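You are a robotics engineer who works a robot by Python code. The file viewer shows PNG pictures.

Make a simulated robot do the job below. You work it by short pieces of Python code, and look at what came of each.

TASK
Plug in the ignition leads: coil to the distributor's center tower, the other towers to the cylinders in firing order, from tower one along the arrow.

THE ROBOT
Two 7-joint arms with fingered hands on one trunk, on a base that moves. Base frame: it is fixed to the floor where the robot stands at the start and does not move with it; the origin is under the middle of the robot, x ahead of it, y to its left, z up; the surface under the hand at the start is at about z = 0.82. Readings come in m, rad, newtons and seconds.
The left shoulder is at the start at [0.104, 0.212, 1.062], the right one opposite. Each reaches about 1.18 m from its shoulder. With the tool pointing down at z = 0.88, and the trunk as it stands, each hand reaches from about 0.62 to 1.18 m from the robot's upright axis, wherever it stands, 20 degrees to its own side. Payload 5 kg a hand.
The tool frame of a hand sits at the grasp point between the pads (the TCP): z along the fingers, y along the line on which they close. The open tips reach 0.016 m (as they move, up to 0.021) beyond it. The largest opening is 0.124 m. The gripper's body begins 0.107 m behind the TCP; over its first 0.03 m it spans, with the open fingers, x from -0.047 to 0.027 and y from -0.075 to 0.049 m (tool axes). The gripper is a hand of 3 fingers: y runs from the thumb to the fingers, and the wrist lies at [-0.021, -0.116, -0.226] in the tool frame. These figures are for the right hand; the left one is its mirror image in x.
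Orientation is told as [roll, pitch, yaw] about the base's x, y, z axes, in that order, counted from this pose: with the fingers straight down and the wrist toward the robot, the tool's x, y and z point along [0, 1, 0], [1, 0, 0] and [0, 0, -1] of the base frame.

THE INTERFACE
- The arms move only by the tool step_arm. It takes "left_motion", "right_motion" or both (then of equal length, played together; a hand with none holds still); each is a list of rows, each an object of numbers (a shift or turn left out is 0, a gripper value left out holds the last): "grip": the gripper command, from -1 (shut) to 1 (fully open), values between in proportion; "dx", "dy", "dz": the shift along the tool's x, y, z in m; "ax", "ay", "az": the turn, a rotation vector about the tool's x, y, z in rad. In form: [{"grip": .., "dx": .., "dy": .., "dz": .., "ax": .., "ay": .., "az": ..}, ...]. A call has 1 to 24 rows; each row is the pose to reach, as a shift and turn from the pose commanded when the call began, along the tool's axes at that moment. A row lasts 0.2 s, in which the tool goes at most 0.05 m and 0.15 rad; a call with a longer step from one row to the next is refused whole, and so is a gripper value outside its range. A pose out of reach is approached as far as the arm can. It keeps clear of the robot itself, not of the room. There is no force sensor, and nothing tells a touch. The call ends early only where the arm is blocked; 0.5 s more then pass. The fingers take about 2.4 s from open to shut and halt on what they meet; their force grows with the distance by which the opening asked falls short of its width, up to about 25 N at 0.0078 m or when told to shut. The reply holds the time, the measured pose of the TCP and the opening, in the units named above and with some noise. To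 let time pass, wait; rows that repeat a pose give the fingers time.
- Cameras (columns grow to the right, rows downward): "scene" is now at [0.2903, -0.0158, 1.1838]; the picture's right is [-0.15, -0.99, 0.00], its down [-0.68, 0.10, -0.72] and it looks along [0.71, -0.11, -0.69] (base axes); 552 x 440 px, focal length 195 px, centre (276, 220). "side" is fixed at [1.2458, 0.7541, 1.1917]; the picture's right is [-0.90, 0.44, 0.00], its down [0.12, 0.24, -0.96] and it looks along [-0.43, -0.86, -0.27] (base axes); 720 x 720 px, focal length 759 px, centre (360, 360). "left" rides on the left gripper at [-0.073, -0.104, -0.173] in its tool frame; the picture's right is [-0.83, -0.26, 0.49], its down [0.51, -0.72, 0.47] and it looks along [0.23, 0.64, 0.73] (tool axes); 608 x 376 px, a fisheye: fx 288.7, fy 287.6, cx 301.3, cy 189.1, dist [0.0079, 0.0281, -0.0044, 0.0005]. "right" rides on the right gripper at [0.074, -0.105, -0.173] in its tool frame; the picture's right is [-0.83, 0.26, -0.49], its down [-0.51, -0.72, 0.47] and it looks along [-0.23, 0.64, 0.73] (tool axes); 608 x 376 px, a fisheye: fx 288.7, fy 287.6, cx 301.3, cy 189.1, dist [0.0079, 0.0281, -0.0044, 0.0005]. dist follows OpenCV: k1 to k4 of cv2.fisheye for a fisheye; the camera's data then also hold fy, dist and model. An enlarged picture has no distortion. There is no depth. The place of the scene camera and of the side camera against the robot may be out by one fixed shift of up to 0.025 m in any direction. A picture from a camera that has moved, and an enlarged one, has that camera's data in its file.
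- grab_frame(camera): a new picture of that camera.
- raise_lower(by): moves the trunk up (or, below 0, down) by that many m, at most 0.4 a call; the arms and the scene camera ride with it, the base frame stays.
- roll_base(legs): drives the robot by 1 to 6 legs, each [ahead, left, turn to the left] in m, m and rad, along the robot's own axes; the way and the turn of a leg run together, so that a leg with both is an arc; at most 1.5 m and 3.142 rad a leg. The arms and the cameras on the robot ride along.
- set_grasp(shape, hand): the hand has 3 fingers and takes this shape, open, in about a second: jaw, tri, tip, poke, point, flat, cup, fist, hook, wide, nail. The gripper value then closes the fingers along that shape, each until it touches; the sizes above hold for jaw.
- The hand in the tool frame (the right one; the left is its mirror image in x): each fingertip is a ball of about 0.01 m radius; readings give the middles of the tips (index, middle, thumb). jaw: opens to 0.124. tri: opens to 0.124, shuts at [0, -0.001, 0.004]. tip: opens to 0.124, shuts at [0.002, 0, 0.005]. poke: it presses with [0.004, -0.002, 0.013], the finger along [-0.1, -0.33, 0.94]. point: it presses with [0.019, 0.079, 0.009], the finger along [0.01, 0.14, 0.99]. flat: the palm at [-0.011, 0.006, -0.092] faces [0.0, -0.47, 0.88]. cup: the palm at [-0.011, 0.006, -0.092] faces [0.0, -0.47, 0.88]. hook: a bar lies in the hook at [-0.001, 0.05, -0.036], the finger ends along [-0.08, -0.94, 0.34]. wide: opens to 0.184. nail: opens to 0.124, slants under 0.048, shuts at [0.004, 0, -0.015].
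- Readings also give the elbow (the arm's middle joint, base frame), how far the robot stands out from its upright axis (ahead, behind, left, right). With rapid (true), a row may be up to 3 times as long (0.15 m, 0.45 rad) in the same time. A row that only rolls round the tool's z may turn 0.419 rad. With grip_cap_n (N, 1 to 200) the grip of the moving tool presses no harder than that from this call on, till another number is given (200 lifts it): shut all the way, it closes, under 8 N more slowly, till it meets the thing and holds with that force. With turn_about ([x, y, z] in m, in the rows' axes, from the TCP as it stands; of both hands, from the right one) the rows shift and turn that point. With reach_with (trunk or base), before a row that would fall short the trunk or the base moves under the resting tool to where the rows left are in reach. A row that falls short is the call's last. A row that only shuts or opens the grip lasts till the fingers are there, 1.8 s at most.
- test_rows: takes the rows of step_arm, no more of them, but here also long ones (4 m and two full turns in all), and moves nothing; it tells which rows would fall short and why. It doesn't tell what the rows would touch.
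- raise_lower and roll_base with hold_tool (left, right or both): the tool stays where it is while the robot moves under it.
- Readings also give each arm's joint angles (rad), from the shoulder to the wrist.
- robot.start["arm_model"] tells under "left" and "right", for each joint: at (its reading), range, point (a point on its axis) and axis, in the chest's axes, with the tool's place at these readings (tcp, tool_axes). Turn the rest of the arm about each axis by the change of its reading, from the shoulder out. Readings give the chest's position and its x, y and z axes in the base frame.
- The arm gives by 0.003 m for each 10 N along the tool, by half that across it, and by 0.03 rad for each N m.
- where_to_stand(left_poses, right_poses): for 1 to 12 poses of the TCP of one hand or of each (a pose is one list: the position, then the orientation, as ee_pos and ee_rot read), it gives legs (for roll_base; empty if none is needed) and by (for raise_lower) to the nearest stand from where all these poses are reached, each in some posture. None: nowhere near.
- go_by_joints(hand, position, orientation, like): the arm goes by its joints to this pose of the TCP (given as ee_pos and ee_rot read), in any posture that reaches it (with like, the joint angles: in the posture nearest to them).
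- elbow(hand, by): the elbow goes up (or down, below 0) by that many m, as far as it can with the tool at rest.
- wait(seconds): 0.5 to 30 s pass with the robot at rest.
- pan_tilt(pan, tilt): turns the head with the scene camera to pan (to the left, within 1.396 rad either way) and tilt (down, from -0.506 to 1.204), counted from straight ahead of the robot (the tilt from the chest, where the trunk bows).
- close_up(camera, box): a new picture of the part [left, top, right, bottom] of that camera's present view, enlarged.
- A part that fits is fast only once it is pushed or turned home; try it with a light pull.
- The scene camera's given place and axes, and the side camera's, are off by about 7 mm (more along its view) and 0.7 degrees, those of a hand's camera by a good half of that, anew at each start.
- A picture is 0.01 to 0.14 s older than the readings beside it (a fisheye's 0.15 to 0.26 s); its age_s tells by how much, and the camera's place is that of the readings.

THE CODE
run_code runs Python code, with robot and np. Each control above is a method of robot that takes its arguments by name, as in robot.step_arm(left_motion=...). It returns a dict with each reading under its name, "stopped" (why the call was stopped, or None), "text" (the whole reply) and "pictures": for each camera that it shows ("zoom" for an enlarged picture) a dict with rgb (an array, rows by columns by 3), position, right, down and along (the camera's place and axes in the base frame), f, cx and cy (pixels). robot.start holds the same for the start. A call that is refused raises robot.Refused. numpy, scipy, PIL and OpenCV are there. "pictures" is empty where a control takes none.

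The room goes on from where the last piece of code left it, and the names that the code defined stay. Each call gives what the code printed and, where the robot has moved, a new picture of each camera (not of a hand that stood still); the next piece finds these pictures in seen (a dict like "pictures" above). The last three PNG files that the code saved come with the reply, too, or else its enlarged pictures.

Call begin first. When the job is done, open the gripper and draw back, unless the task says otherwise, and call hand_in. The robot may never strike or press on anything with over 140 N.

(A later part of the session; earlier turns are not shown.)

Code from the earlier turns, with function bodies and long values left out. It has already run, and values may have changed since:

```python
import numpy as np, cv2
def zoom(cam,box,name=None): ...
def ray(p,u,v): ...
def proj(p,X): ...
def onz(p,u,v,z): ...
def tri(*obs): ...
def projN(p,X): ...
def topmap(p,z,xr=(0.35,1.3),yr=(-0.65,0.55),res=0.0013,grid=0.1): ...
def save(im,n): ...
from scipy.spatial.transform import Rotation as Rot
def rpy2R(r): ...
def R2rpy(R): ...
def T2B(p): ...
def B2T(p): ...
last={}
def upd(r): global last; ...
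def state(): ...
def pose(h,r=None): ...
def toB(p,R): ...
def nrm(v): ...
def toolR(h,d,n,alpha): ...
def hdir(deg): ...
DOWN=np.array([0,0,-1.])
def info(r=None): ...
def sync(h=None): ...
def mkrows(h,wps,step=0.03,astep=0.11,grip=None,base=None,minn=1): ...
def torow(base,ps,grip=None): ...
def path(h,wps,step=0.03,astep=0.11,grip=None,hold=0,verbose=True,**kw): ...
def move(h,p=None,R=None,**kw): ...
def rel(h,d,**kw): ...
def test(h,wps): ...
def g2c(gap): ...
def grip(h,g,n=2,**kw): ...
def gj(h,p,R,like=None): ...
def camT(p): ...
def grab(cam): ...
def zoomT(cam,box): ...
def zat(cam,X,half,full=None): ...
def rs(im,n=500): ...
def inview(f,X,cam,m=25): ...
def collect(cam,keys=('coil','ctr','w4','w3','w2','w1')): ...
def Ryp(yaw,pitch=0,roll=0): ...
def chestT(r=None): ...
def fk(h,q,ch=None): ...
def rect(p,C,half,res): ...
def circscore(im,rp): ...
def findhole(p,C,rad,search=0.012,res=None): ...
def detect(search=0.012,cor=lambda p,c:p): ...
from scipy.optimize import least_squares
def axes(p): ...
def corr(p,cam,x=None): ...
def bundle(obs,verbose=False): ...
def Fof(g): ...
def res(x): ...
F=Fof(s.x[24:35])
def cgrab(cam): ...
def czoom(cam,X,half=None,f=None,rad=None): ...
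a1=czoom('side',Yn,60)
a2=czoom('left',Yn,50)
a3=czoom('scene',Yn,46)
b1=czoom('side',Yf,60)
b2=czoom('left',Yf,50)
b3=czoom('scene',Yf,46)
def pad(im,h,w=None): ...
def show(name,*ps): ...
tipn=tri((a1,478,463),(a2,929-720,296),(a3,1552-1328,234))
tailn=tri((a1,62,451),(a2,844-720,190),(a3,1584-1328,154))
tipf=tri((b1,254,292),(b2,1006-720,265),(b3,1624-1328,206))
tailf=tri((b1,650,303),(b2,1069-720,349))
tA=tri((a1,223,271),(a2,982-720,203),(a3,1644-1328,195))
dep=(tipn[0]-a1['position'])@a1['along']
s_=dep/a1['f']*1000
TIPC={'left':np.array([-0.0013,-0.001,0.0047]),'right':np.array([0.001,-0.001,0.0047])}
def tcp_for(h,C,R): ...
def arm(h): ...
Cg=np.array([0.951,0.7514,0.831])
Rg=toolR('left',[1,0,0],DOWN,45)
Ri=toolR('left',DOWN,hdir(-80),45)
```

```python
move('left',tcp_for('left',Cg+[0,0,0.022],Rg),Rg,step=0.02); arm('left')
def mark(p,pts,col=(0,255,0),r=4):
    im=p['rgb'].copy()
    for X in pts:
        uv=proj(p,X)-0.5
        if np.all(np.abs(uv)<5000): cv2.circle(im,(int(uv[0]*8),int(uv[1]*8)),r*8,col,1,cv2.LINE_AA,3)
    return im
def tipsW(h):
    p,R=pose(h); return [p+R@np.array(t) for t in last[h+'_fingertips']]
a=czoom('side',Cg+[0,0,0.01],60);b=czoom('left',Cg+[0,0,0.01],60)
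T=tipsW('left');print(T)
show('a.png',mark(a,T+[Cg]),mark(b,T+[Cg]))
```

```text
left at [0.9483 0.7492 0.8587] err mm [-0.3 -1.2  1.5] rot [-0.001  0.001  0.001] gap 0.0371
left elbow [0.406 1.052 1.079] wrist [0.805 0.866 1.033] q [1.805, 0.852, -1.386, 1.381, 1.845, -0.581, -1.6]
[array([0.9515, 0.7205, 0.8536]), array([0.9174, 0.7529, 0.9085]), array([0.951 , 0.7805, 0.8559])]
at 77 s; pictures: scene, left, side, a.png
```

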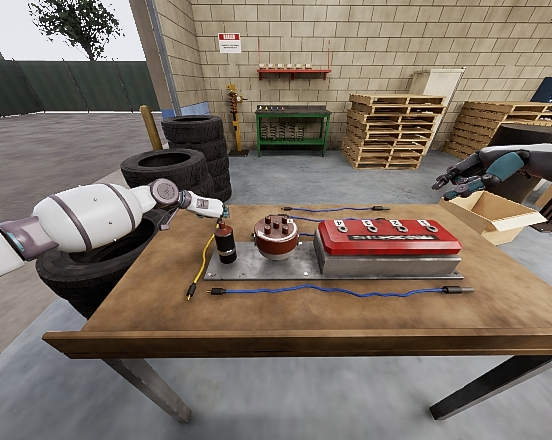

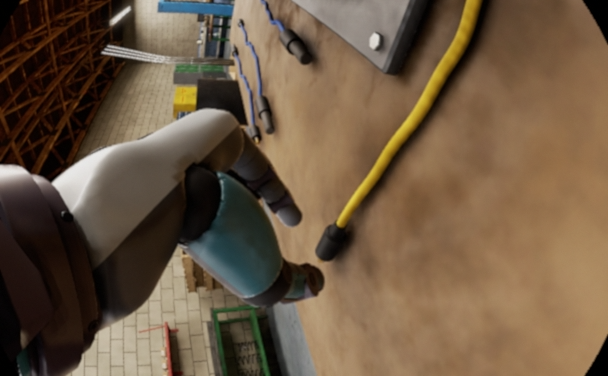

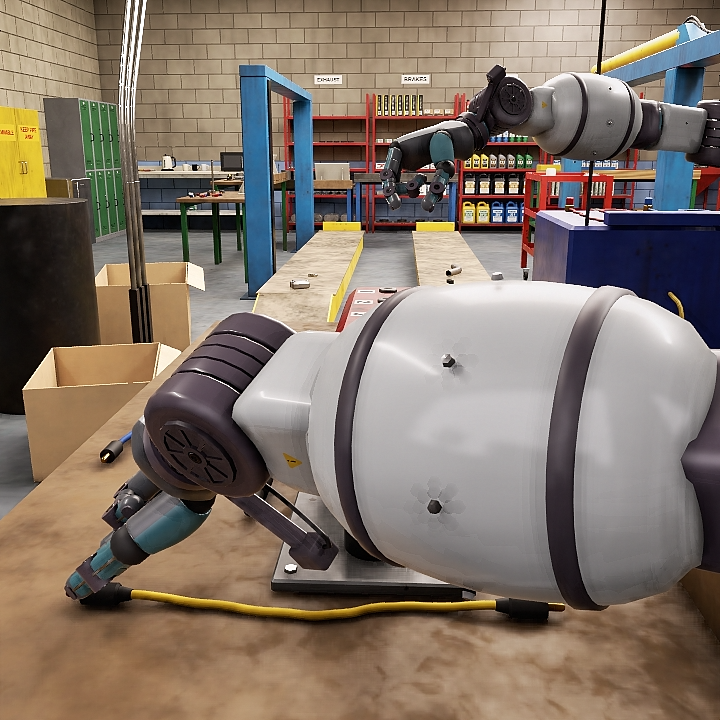

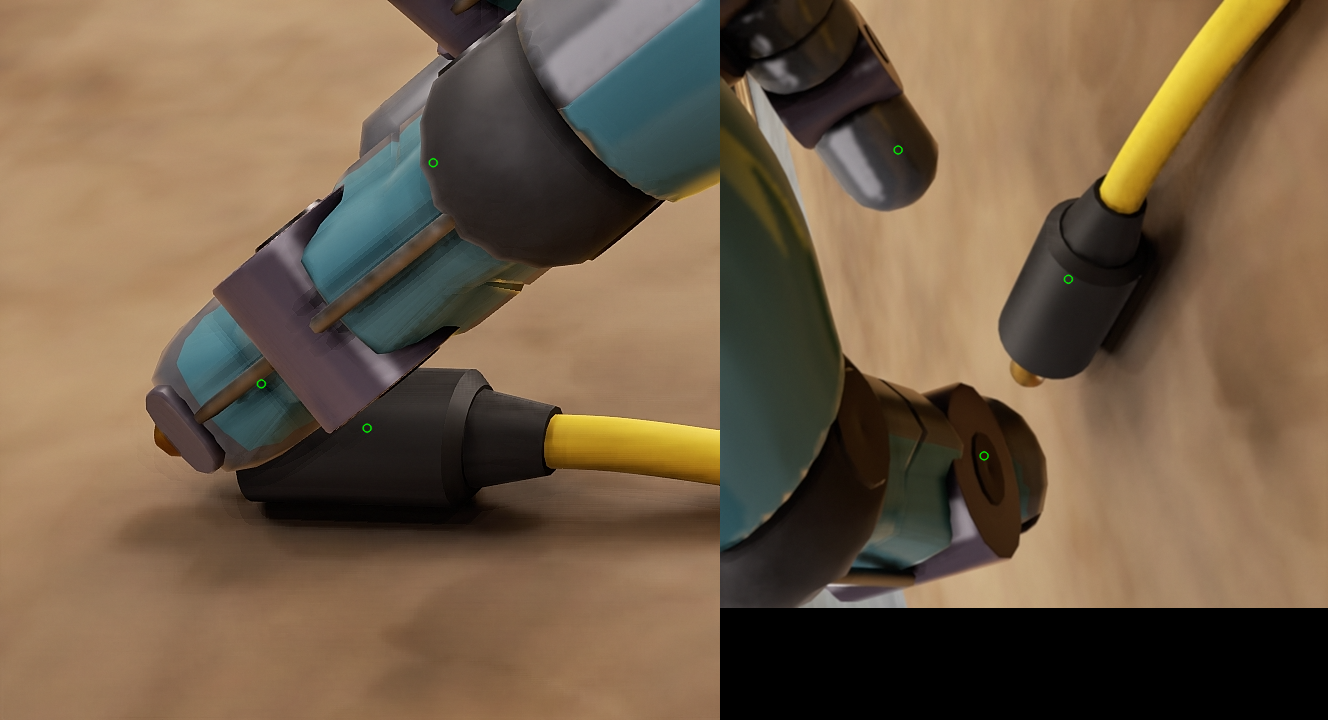

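```python
Cg=np.array([0.949,0.7514,0.831])
ims=[]
for dz in (0.006,0.002):
    move('left',tcp_for('left',Cg+[0,0,dz],Rg),Rg,step=0.008)
    a=czoom('side',Cg+[0,0,0.0],60);T=tipsW('left');print(T); ims.append(mark(a,T+[Cg]))
b=czoom('left',Cg+[0,0,0.0],50)
show('a.png',*ims,mark(b,T+[Cg]))
```

```text
left at [0.9456 0.7512 0.8406] err mm [-1.   0.8 -0.6] rot [-0.002  0.002 -0.002] gap 0.0371
[array([0.9488, 0.7224, 0.8356]), array([0.9147, 0.7549, 0.8904]), array([0.9484, 0.7824, 0.8378])]
left at [0.9472 0.7514 0.8379] err mm [0.6 1.  0.7] rot [-0.002 -0.001 -0.001] gap 0.0371
[array([0.9504, 0.7227, 0.8329]), array([0.9162, 0.7551, 0.8877]), array([0.95  , 0.7827, 0.8351])]
at 79 s; pictures: scene, left, side
```

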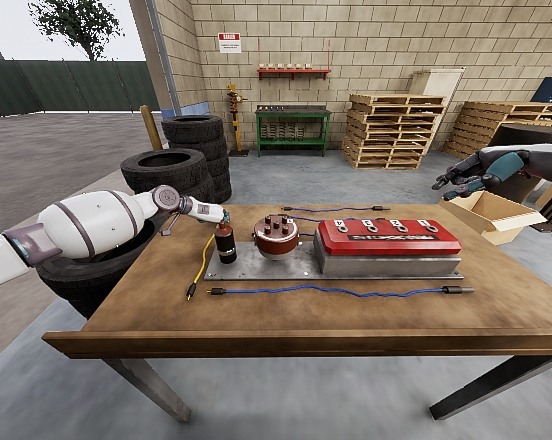

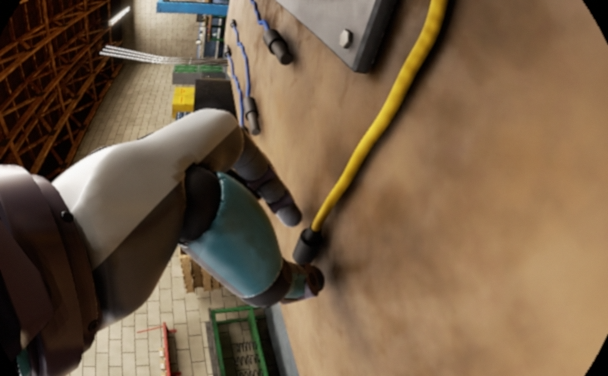

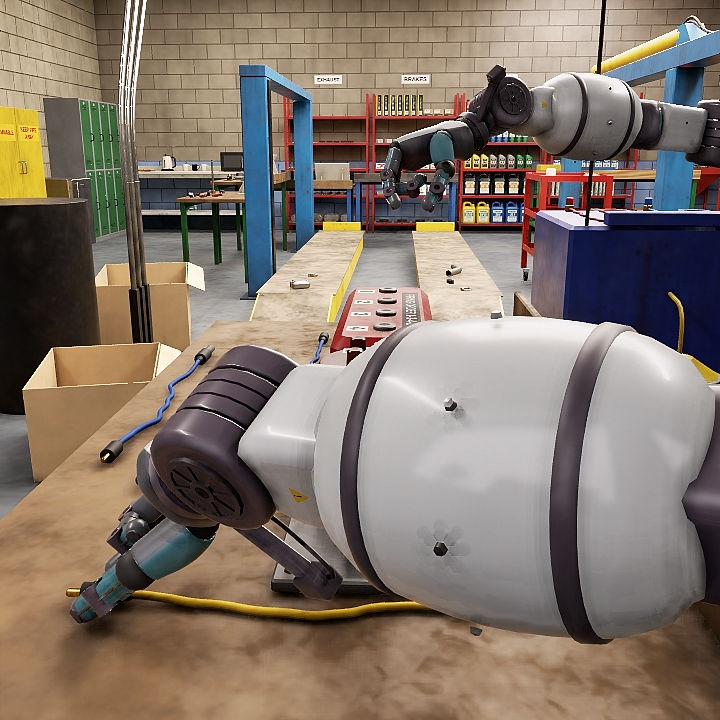

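View /workdir/runs/start0/a.png

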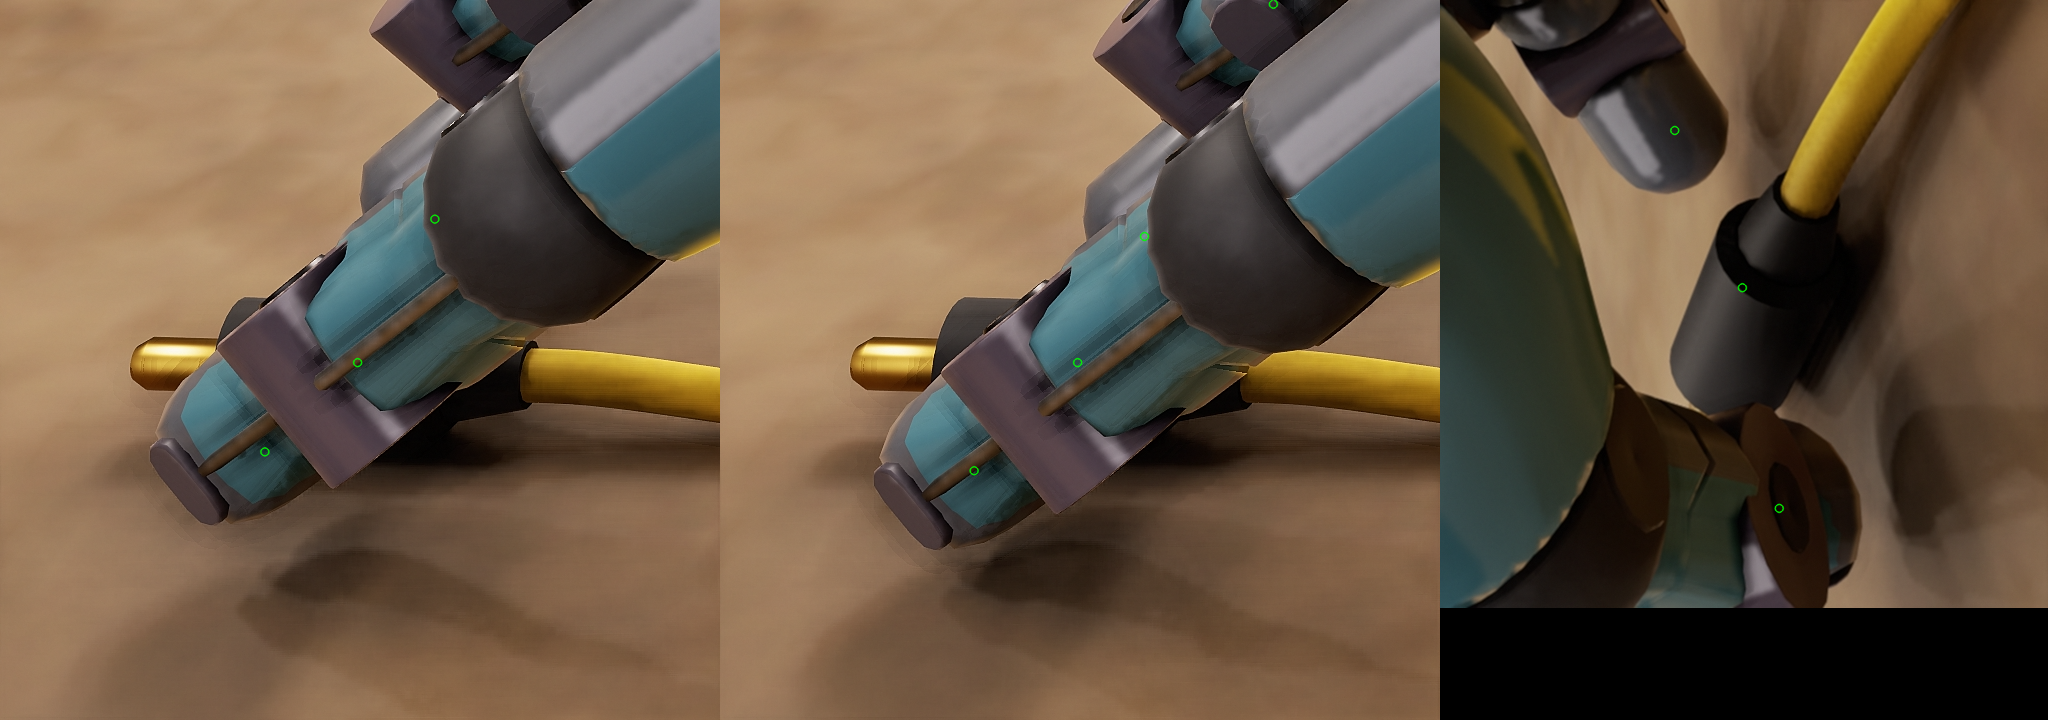

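```python
def show(name,*ps):
    ims=[p['rgb'] if isinstance(p,dict) else p for p in ps]; h=max(i.shape[0] for i in ims); im=np.hstack([pad(i,h) for i in ims])
    if im.shape[1]>1990: print('scaled',1990/im.shape[1]); im=cv2.resize(im,(1990,int(h*1990/im.shape[1])),interpolation=cv2.INTER_AREA)
    save(im,name)
def shift(a,b,box):
    t=a['rgb'][box[1]:box[3],box[0]:box[2]]; s=cv2.matchTemplate(b['rgb'],t,cv2.TM_CCOEFF_NORMED); _,mx,_,loc=cv2.minMaxLoc(s); return loc[0]-box[0],loc[1]-box[1],round(mx,2)
a0=czoom('side',Cg,60)
for dz in (0.0,-0.002):
    move('left',tcp_for('left',Cg+[0,0,dz],Rg),Rg,step=0.008)
    a=czoom('side',Cg,60);print(shift(a0,a,(170,420,330,520)),shift(a0,a,(440,160,640,330)),last['left_fingertips'])
b=czoom('left',Cg+[0,0,0.0],50);T=tipsW('left')
show('a.png',mark(a,T+[Cg]),mark(b,T+[Cg]))
```

```text
left at [0.9472 0.7514 0.8347] err mm [ 0.6  1.  -0.5] rot [-0.002 -0.001 -0.001] gap 0.0371
(3, 15, 0.98) (2, 16, 0.99) [[-0.0013, 0.0287, 0.0059], [0.0133, -0.0036, -0.0571], [0.0, -0.0313, 0.0039]]
left at [0.9464 0.7506 0.8352] err mm [-0.2  0.2  2. ] rot [-0.002 -0.001 -0.001] gap 0.0371
(3, 21, 0.96) (2, 23, 0.99) [[-0.0013, 0.0287, 0.0059], [0.0133, -0.0036, -0.0571], [0.0, -0.0313, 0.0039]]
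at 79 s; pictures: scene, side, a.png
```

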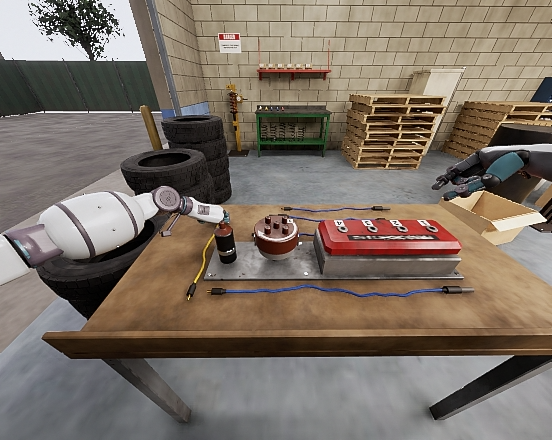

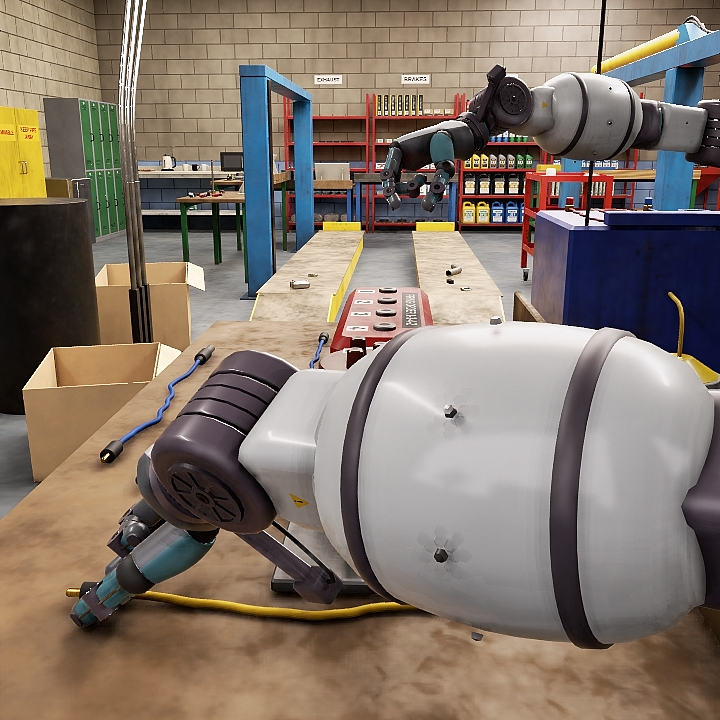

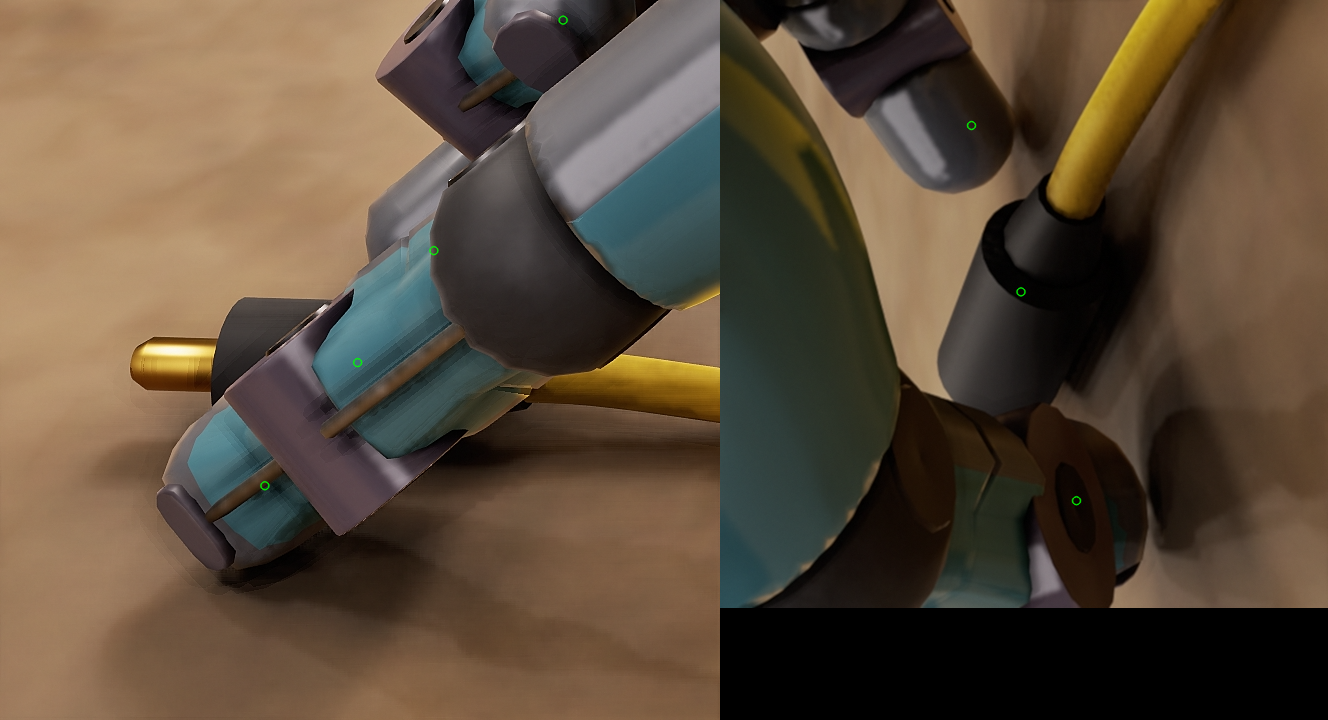

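```python
move('left',tcp_for('left',Cg+[0,0,-0.0007],Rg),Rg)
grip('left',g2c(0.022));grip('left',-1)
a=czoom('side',Cg,60);b=czoom('left',Cg,50)
rel('left',[0,0,0.04],step=0.01); print(last['left_fingertips'])
a2=czoom('side',Cg+[0,0,0.04],60);b2=czoom('left',Cg+[0,0,0.04],50)
show('a.png',a,b);show('b.png',a2,b2)
```

```text
left at [0.9461 0.7506 0.8352] err mm [-0.5  0.2  0.7] rot [-0.003 -0.001 -0.   ] gap 0.0391
gap 0.022 tips [[-0.002, 0.0172, 0.0037], [0.0131, -0.0038, -0.0657], [-0.0002, -0.0176, 0.0018]] None
gap 0.0162 tips [[-0.0049, 0.015, 0.0041], [0.0131, -0.0044, -0.0696], [0.0, -0.0152, 0.0023]] None
left at [0.9468 0.7504 0.8762] err mm [ 0.2 -0.   1.7] rot [-0.002  0.    -0.001] gap 0.0163
[[-0.0029, 0.0146, 0.0041], [0.0129, -0.0016, -0.0709], [-0.0017, -0.0177, 0.0027]]
at 84 s; pictures: scene, left, side, a.png, b.png
```

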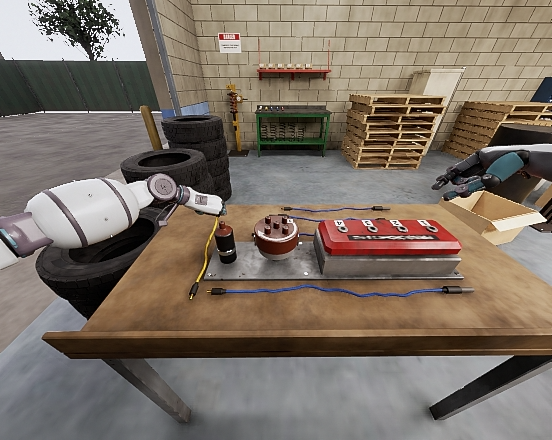

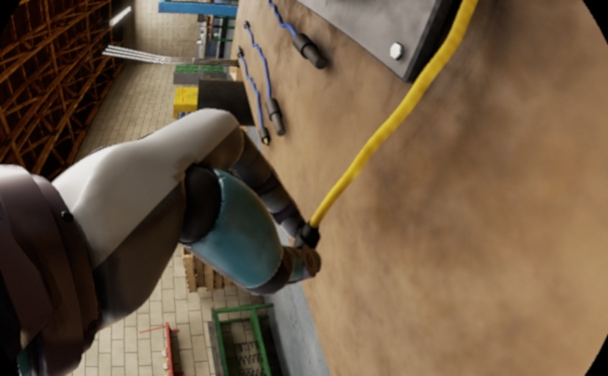

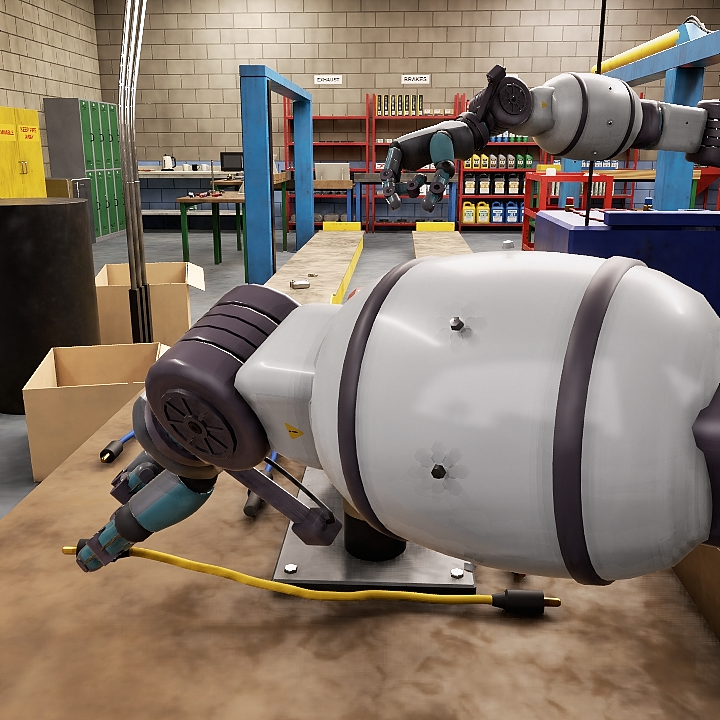

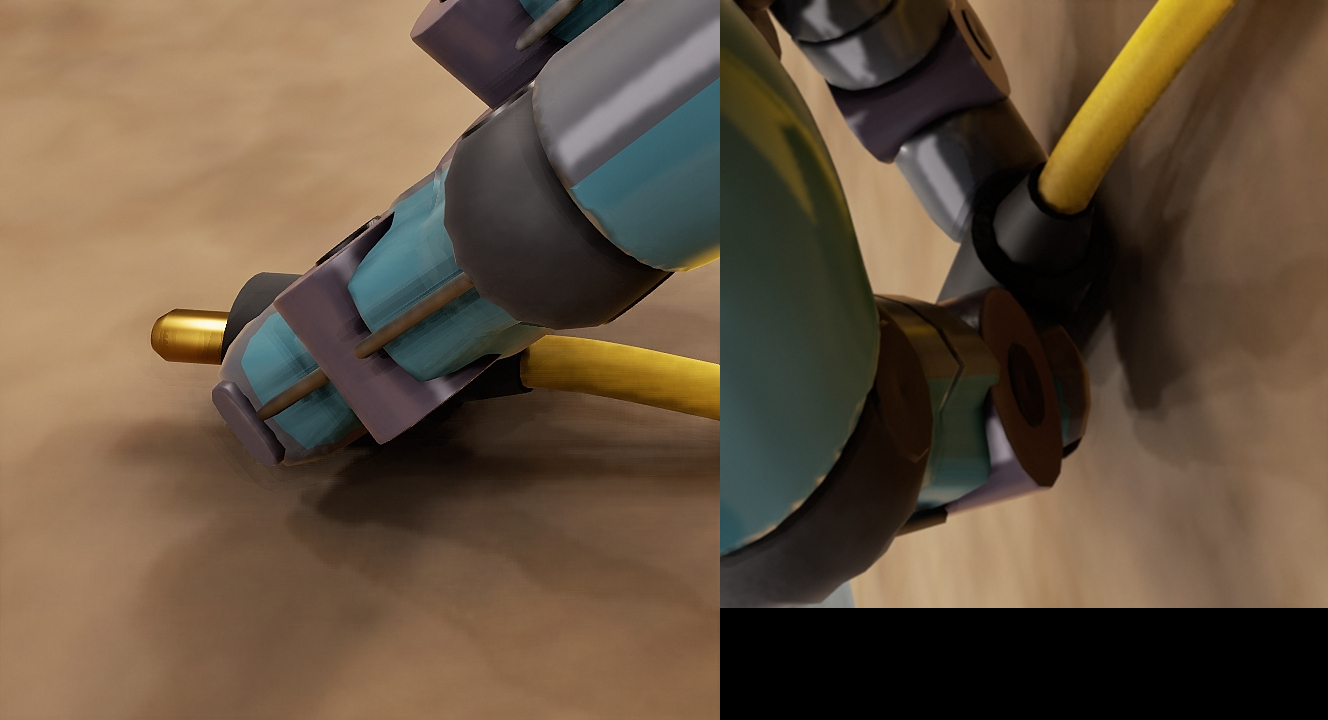

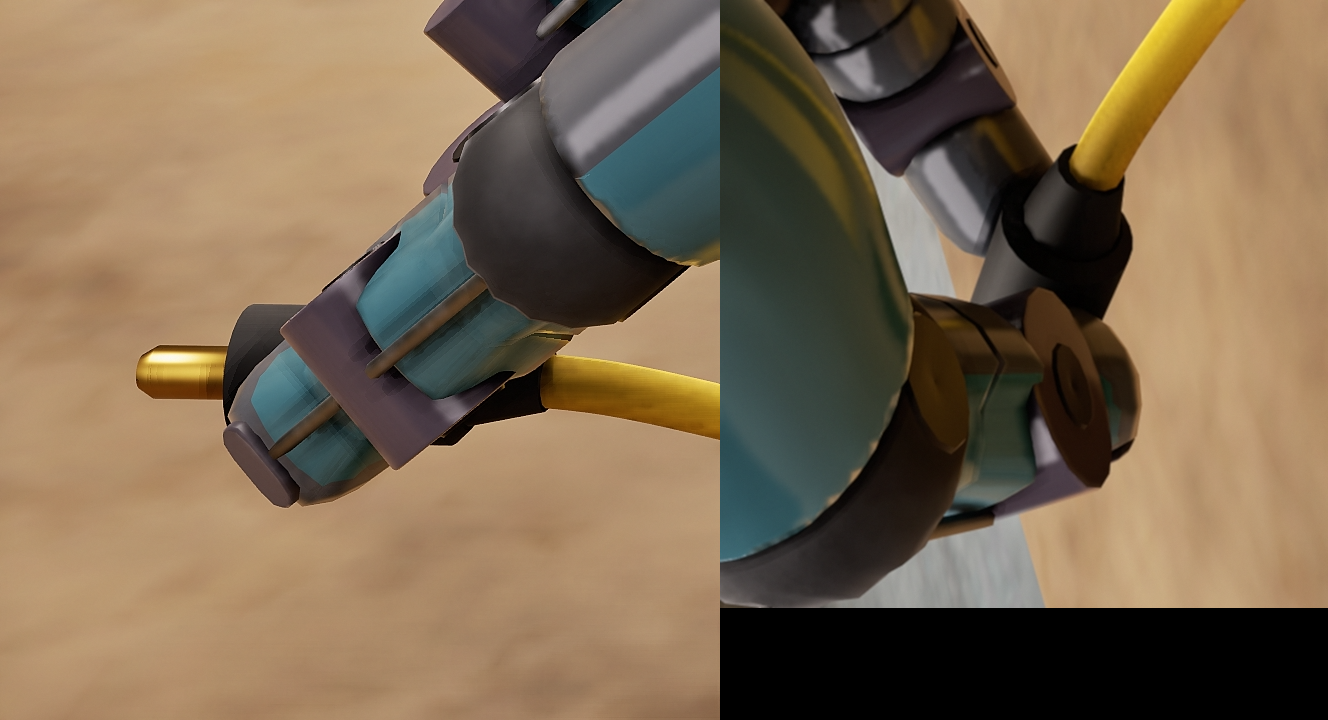

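```python
def slerp(Ra,Rb,t): return Ra@Rot.from_rotvec(Rot.from_matrix(Ra.T@Rb).as_rotvec()*t).as_matrix()
Ri=toolR('left',DOWN,hdir(-70),45)
print(np.degrees(np.linalg.norm(Rot.from_matrix(Rg.T@Ri).as_rotvec())))
path('left',[([0.93,0.76,0.93],Rg),([0.86,0.76,0.99],slerp(Rg,Ri,0.5))],step=0.02,astep=0.08); arm('left'); print(last['left_fingertips'])
```

```text
132.14507055848216
left at [0.8609 0.7607 0.9906] err mm [0.9 0.7 0.6] rot [ 0.003 -0.    -0.003] gap 0.0147
left elbow [0.331 1.121 1.155] wrist [0.71  0.891 1.147] q [2.009, 1.084, -1.499, 1.717, 1.492, -0.487, 0.026]
[[-0.0028, 0.0152, 0.0045], [0.0129, -0.0016, -0.0709], [-0.0001, -0.0165, 0.0026]]
at 88 s; pictures: scene, left, side
```

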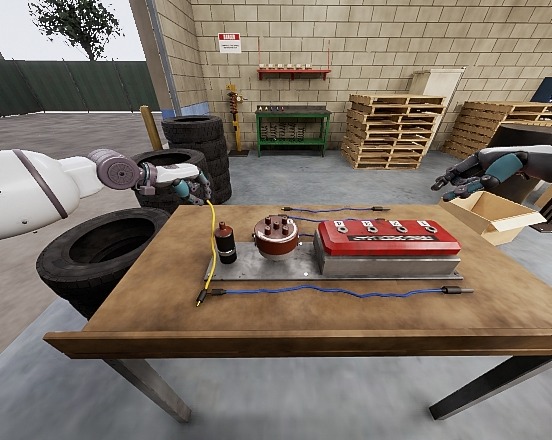

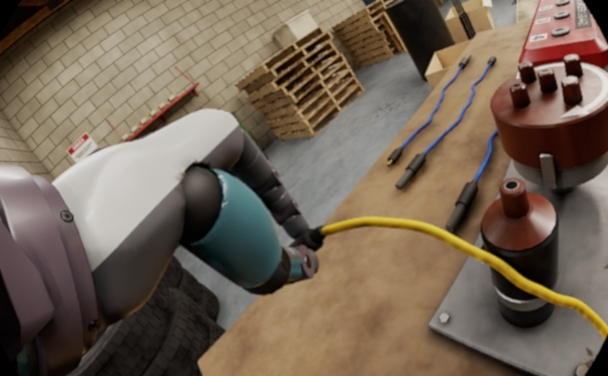

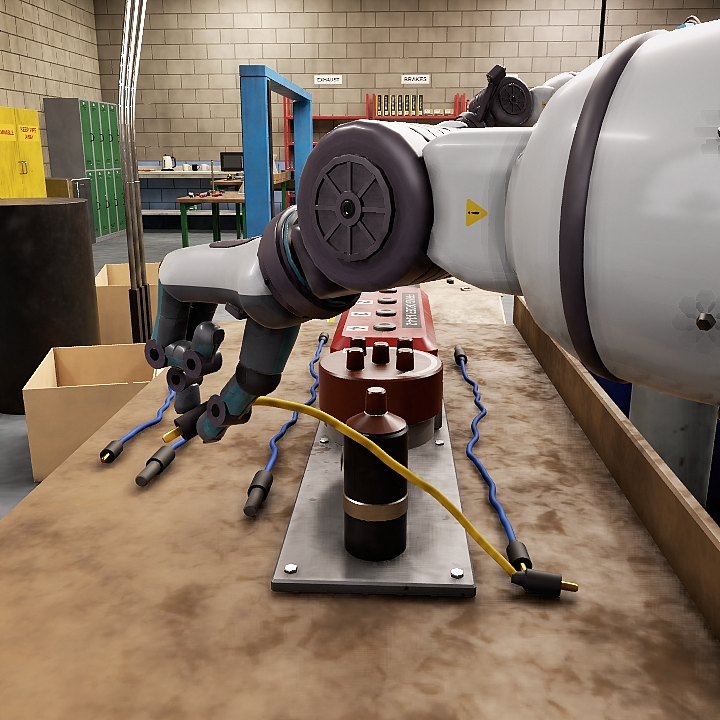

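```python
C=F['coil']+[0,0,0.029+0.04]
path('left',[([0.79,0.72,1.05],slerp(Rg,Ri,0.8)),(tcp_for('left',C,Ri),Ri)],step=0.02,astep=0.08); arm('left'); print(last['left_fingertips'])
a=czoom('side',C-[0,0,0.03],70);b=czoom('scene',C-[0,0,0.03],46);c=czoom('left',C,50)
show('a.png',mark(a,[C,F['coil']]),mark(b,[C,F['coil']]),c)
```

```text
left at [0.7318 0.6731 1.0551] err mm [ 0.8 -0.2  2. ] rot [ 0.003 -0.002 -0.   ] gap 0.0
left elbow [0.291 1.144 1.155] wrist [0.563 0.797 1.198] q [1.984, 1.183, -1.36, 2.18, 0.951, -0.888, 1.81]
[[-0.0044, 0.0067, 0.0052], [0.013, -0.0031, -0.0718], [0.0008, -0.0072, 0.0031]]
at 93 s; pictures: scene, left, side, a.png
```

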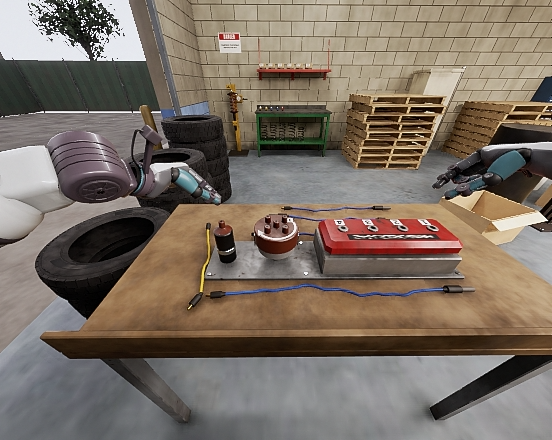

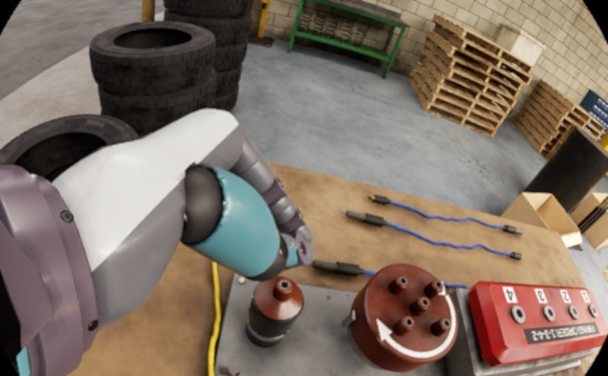

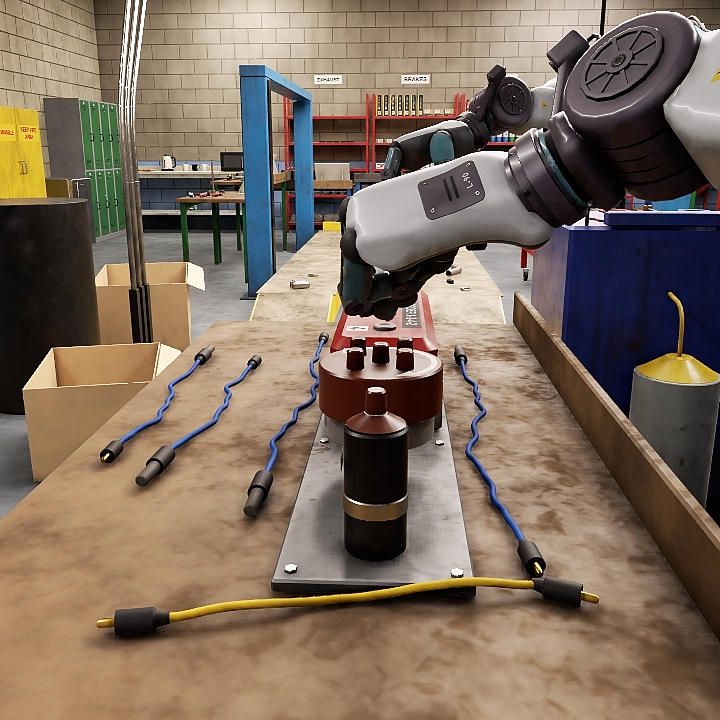

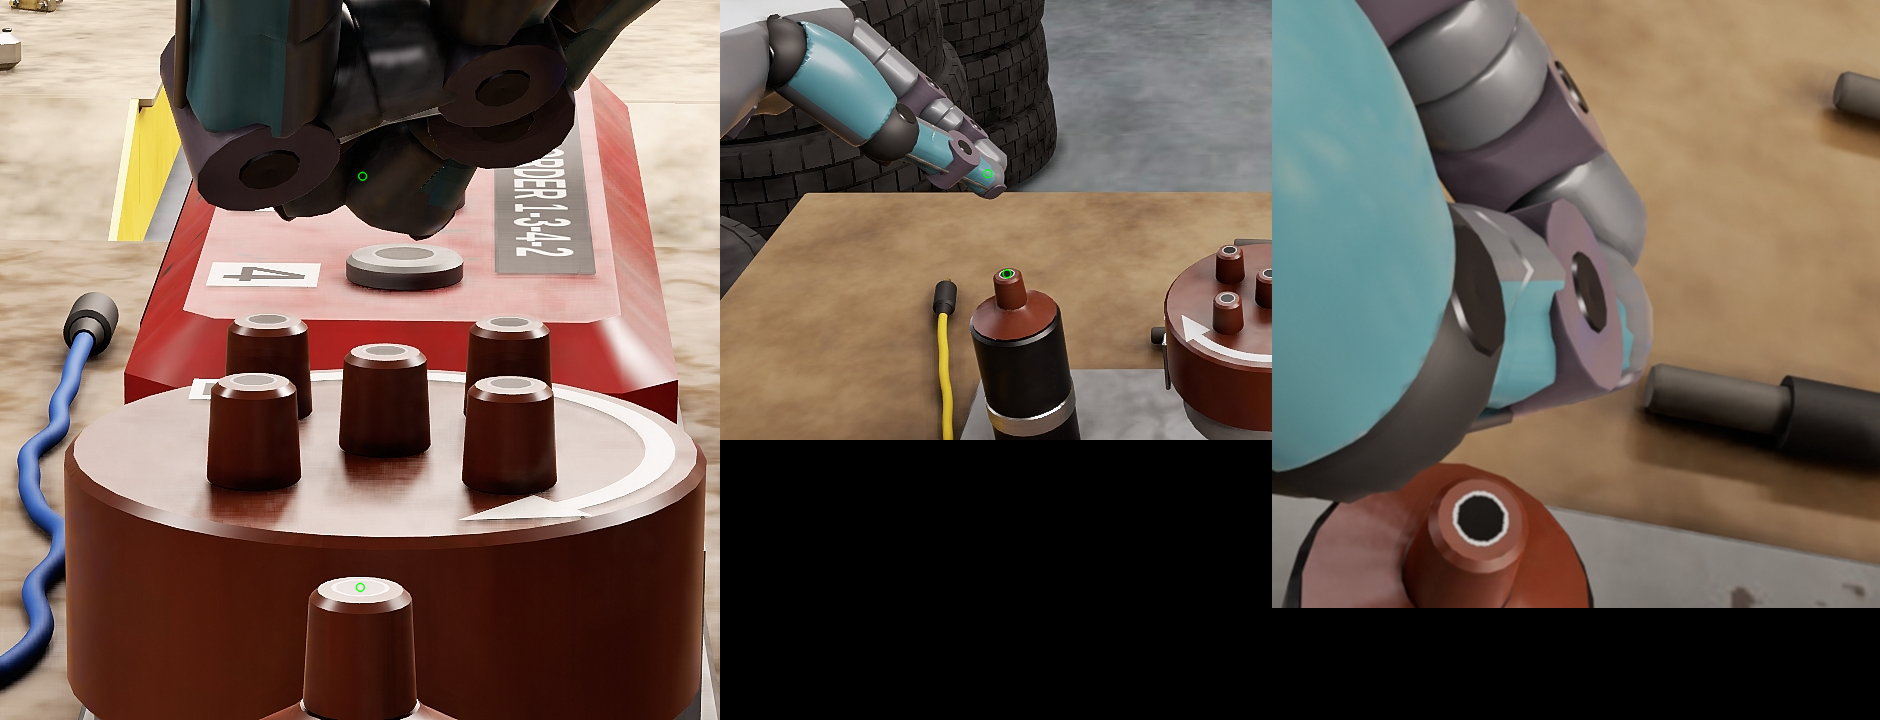

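```python
PROF={'pin':[(0,0.0022),(0.002,0.0035),(0.014,0.0035),(0.014,0.0093),(0.0425,0.0093),(0.0445,0.0073),(0.0445,0.0065),(0.054,0.0045)]}
def basis(d):
    a=np.cross(d,[0,0,1.]) if abs(d[2])<0.9 else np.cross(d,[1.,0,0]); a=nrm(a); return a,np.cross(d,a)
def silh(p,tip,d,kind='pin',scale=1):
    h,w=p['rgb'].shape[:2]; a,b=basis(d); th=np.linspace(0,2*np.pi,48,endpoint=False); circ=np.cos(th)[:,None]*a+np.sin(th)[:,None]*b
    m=np.zeros((h,w),np.uint8); pr=PROF[kind]
    for (s0,r0),(s1,r1) in zip(pr[:-1],pr[1:]):
        X=np.vstack([tip-d*s0+circ*r0,tip-d*s1+circ*r1]); uv=projN(p,X)-0.5
        cv2.fillConvexPoly(m,cv2.convexHull((uv*8).astype(np.int32)),255,cv2.LINE_8,3)
    return m
def over(p,tip,d,kind='pin',im=None,col=(0,255,0)):
    im=(p['rgb'] if im is None else im).copy(); m=silh(p,tip,d,kind)
    cs,_=cv2.findContours(m,cv2.RETR_LIST,cv2.CHAIN_APPROX_NONE)
    for c in cs:
        c=c[:,0]; c=c[(np.arange(len(c))//4)%2==0]; im[c[:,1],c[:,0]]=col
    return im
def contourpts(p,tip,d,kind):
    a,b=basis(d); pr=PROF[kind]; pts=[]; o=p['position']
    for (s0,r0),(s1,r1) in zip(pr[:-1],pr[1:]):
        if s1-s0>0.004:
            for s in np.arange(s0+0.001,s1-0.0005,0.001):
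                r=r0+(r1-r0)*(s-s0)/(s1-s0); c=tip-d*s; v=o-c; v=v-d*(v@d); n=nrm(np.cross(d,v))
                for sg in(1,-1): pts.append((s,r,sg*n,sg*n))
    for s,r in pr:
        c=tip-d*s; v=nrm(o-c)
        for t in np.linspace(0,2*np.pi,max(8,int(2*np.pi*r/0.0012)),endpoint=False):
            n=np.cos(t)*a+np.sin(t)*b; pts.append((s,r,n,None))
    m=silh(p,tip,d,kind); ms=cv2.GaussianBlur(m.astype(np.float32)/255,(0,0),1.5); gx=cv2.Sobel(ms,cv2.CV_32F,1,0);gy=cv2.Sobel(ms,cv2.CV_32F,0,1)
    out=[];H,W=m.shape
    for s,r,n,nn in pts:
        uv=proj(p,tip-d*s+n*r)-0.5; i,j=int(round(uv[1])),int(round(uv[0]))
        if 3<=i<H-3 and 3<=j<W-3 and 0.3<ms[i,j]<0.8:
            g=-np.array([gx[i,j],gy[i,j]]); out.append((s,r,n,g/(np.linalg.norm(g)+1e-9)))
    return out
from scipy.ndimage import map_coordinates
def fitplug(ps,tip,d,kind='pin',flat=False,ranges=(0.003,0.002,0.001,0.0006),smax=1,prior=(0.01,0.3)):
    tip=np.array(tip,float);d=nrm(d); tip0,d0=tip.copy(),d.copy()
    ims=[cv2.GaussianBlur(np.sqrt(p['rgb'].astype(np.float32)+4),(0,0),0.9) for p in ps]
    for rg in ranges:
        M=[]
        for p,im in zip(ps,ims):
            mm=((tip-p['position'])@p['along'])/p['f']; K=max(3,rg/mm); t=np.arange(-K,K+0.01,0.5)
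            for s,r,n,g in contourpts(p,tip,d,kind):
                if s>smax: continue
                uv=proj(p,tip-d*s+n*r)-0.5; xy=uv+t[:,None]*g
                v=np.stack([map_coordinates(im[...,c],[xy[:,1],xy[:,0]],order=1,mode='nearest') for c in range(3)],1)
                e=np.linalg.norm(np.gradient(v,axis=0),axis=1); k=(e*np.exp(-(t/K)**2*0.7)).argmax()
                if 0<k<len(t)-1 and e[k]>0.12: M.append((p,s,r,n,g,xy[k],mm,min(1,e[k]/0.5)))
        a,b=basis(d)
        def res(x):
            dd=nrm(d+x[3]*a+x[4]*b); tp=tip+x[:3]
            r_=[w*((proj(p,tp-dd*s+n*r)-0.5-q)@g)*mm*1000 for p,s,r,n,g,q,mm,w in M]
            ex=list((tp-tip0)/prior[0]*0.3)+list((dd-d0)/prior[1]*0.3)
            return np.array(r_+ex)
        s_=least_squares(res,np.zeros(5),loss='cauchy',f_scale=max(0.15,rg*150),x_scale=[.001]*3+[.03]*2)
        tip=tip+s_.x[:3]; d=nrm(d+s_.x[3]*a+s_.x[4]*b)
    r=np.abs(s_.fun[:-6]); print('fit tip',tip,'d',d.round(3),'n',len(r),'inl',(r<0.25).mean().round(2))
    return tip,d
move('left',[0.80,0.88,1.10],slerp(Rg,Ri,0.5),grip=g2c(0.04))
fs=cgrab('side'); t=onz(fs,97,623,0.830); e=onz(fs,169,617,0.830); print(t,e)
ps=[czoom('side',(t+e)/2,60),czoom('left',(t+e)/2,50),czoom('scene',(t+e)/2,46)]
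tp,d=fitplug(ps[:2],t,t-e)
show('a.png',*[over(p,tp,d) for p in ps])
```

```text
left at [0.7993 0.8806 1.1024] err mm [-0.7  0.6  2.4] rot [ 0.002  0.    -0.001] gap 0.0391
[0.9389 0.7908 0.83  ] [0.8864 0.7801 0.83  ]
fit tip [0.9377 0.7929 0.8307] d [0.98  0.2   0.001] n 276 inl 0.65
at 96 s; pictures: scene, left, side, a.png
```

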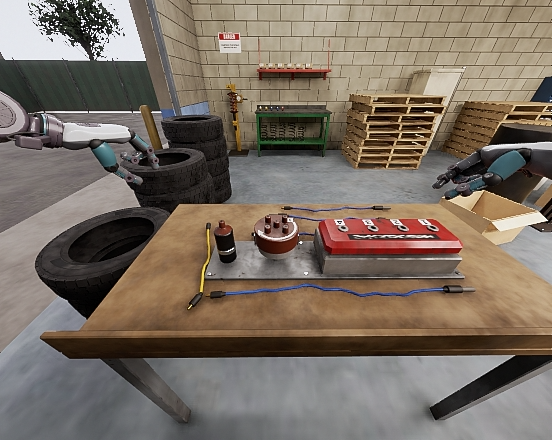

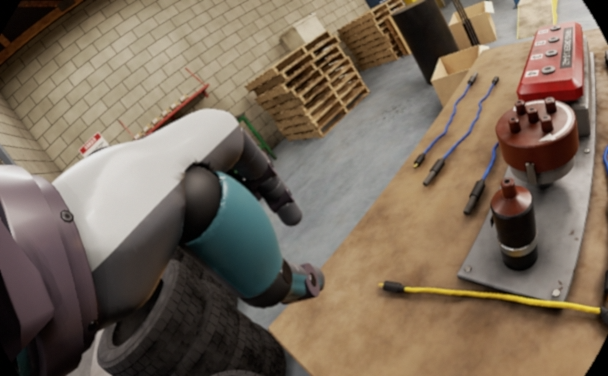

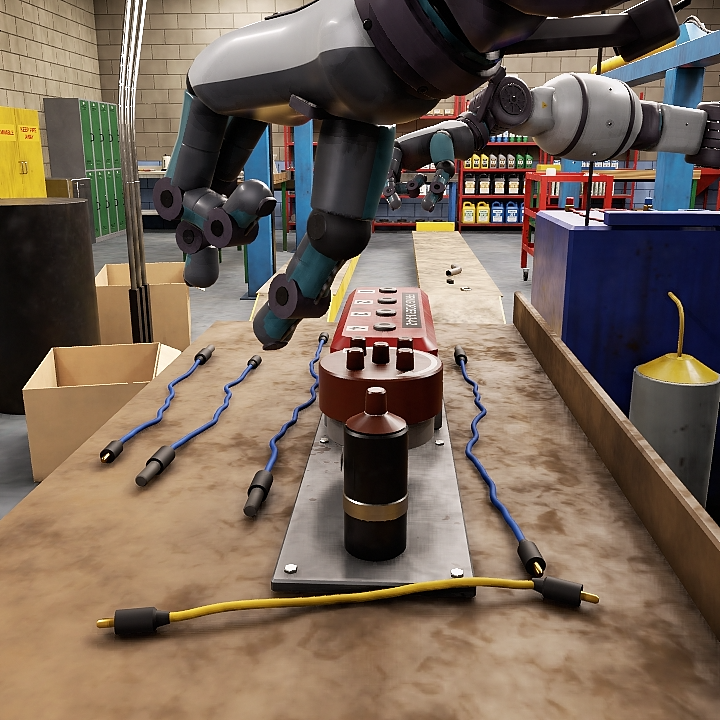

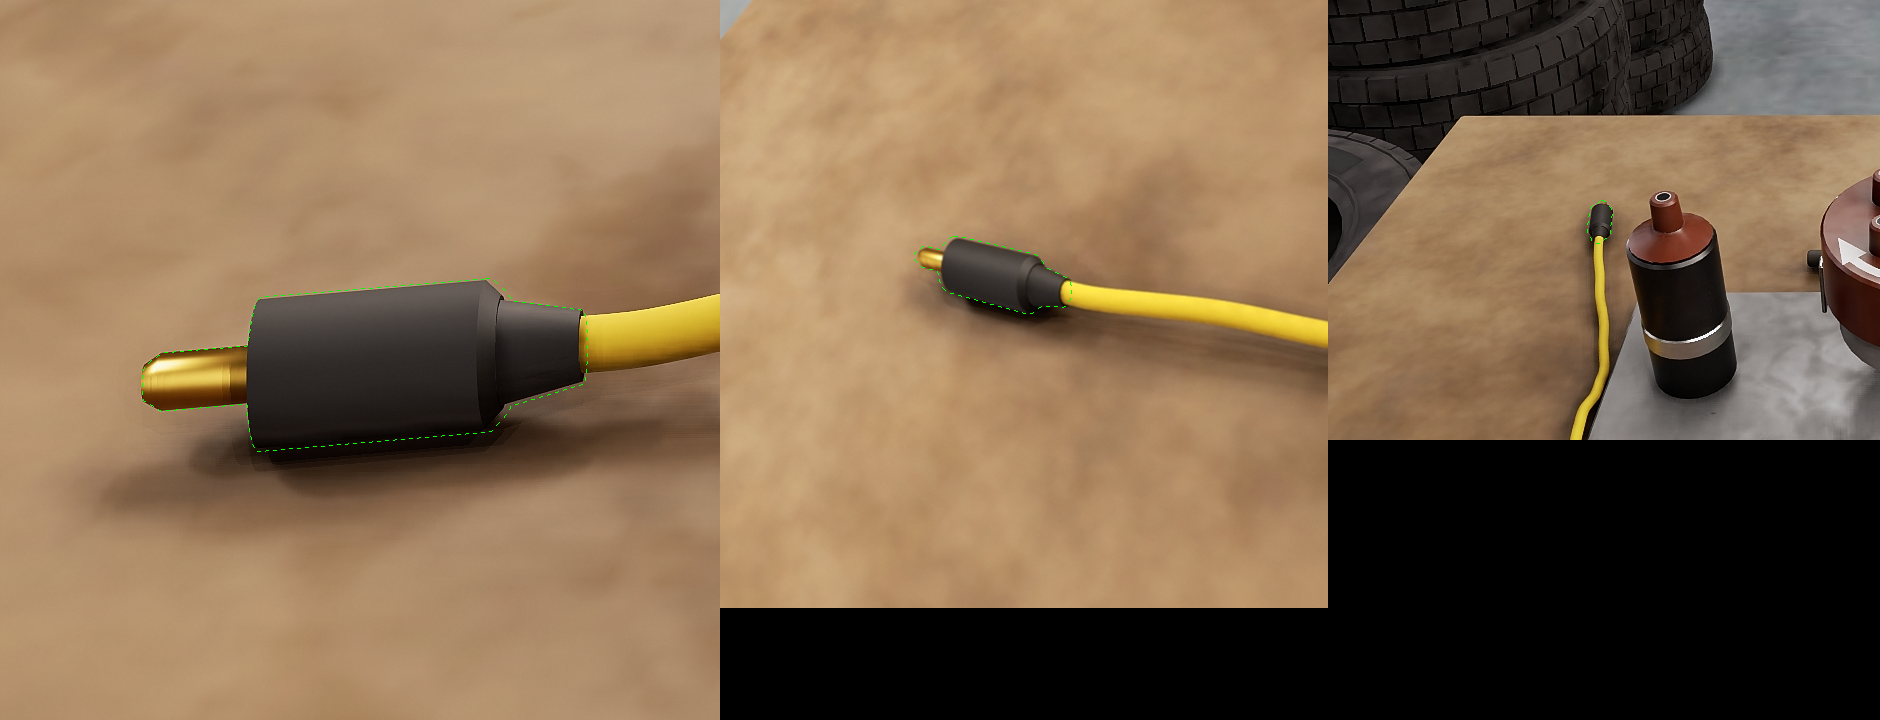

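```python
PROF['pin']=[(0,0.0022),(0.002,0.0035),(0.014,0.0035),(0.014,0.009),(0.042,0.009),(0.044,0.007),(0.044,0.0063),(0.054,0.0043)]
move('left',[0.80,0.85,1.08],Ryp(0))
upd(robot.set_grasp(shape='nail',hand='left'))
ims=[];im2=[]
for g in (0.045,0.03,0.018,0.008):
    grip('left',g2c(g)); P=pose('left')[0]
    ims.append(rs(mark(czoom('side',P+[0,0,0.03],110),tipsW('left')+[P]),480)); im2.append(rs(czoom('left',P,70)['rgb'],480))
show('a.png',*ims);show('b.png',*im2)
```

```text
left at [0.8    0.849  1.0812] err mm [-0.  -1.   1.2] rot [ 0.006 -0.005 -0.001] gap 0.0391
gap 0.0452 tips [[-0.0021, 0.0323, -0.0148], [0.0123, -0.005, -0.0572], [-0.0031, -0.033, -0.0173]] None
gap 0.0287 tips [[-0.0047, 0.0235, -0.0147], [0.0133, -0.0038, -0.0568], [-0.0033, -0.0258, -0.0159]] None
gap 0.0178 tips [[-0.0053, 0.0178, -0.0138], [0.0119, -0.0046, -0.0569], [-0.003, -0.0203, -0.016]] None
gap 0.0077 tips [[-0.0064, 0.0134, -0.0156], [0.0135, -0.0036, -0.0567], [-0.003, -0.0139, -0.0167]] None
at 106 s; pictures: scene, left, side, a.png, b.png
```

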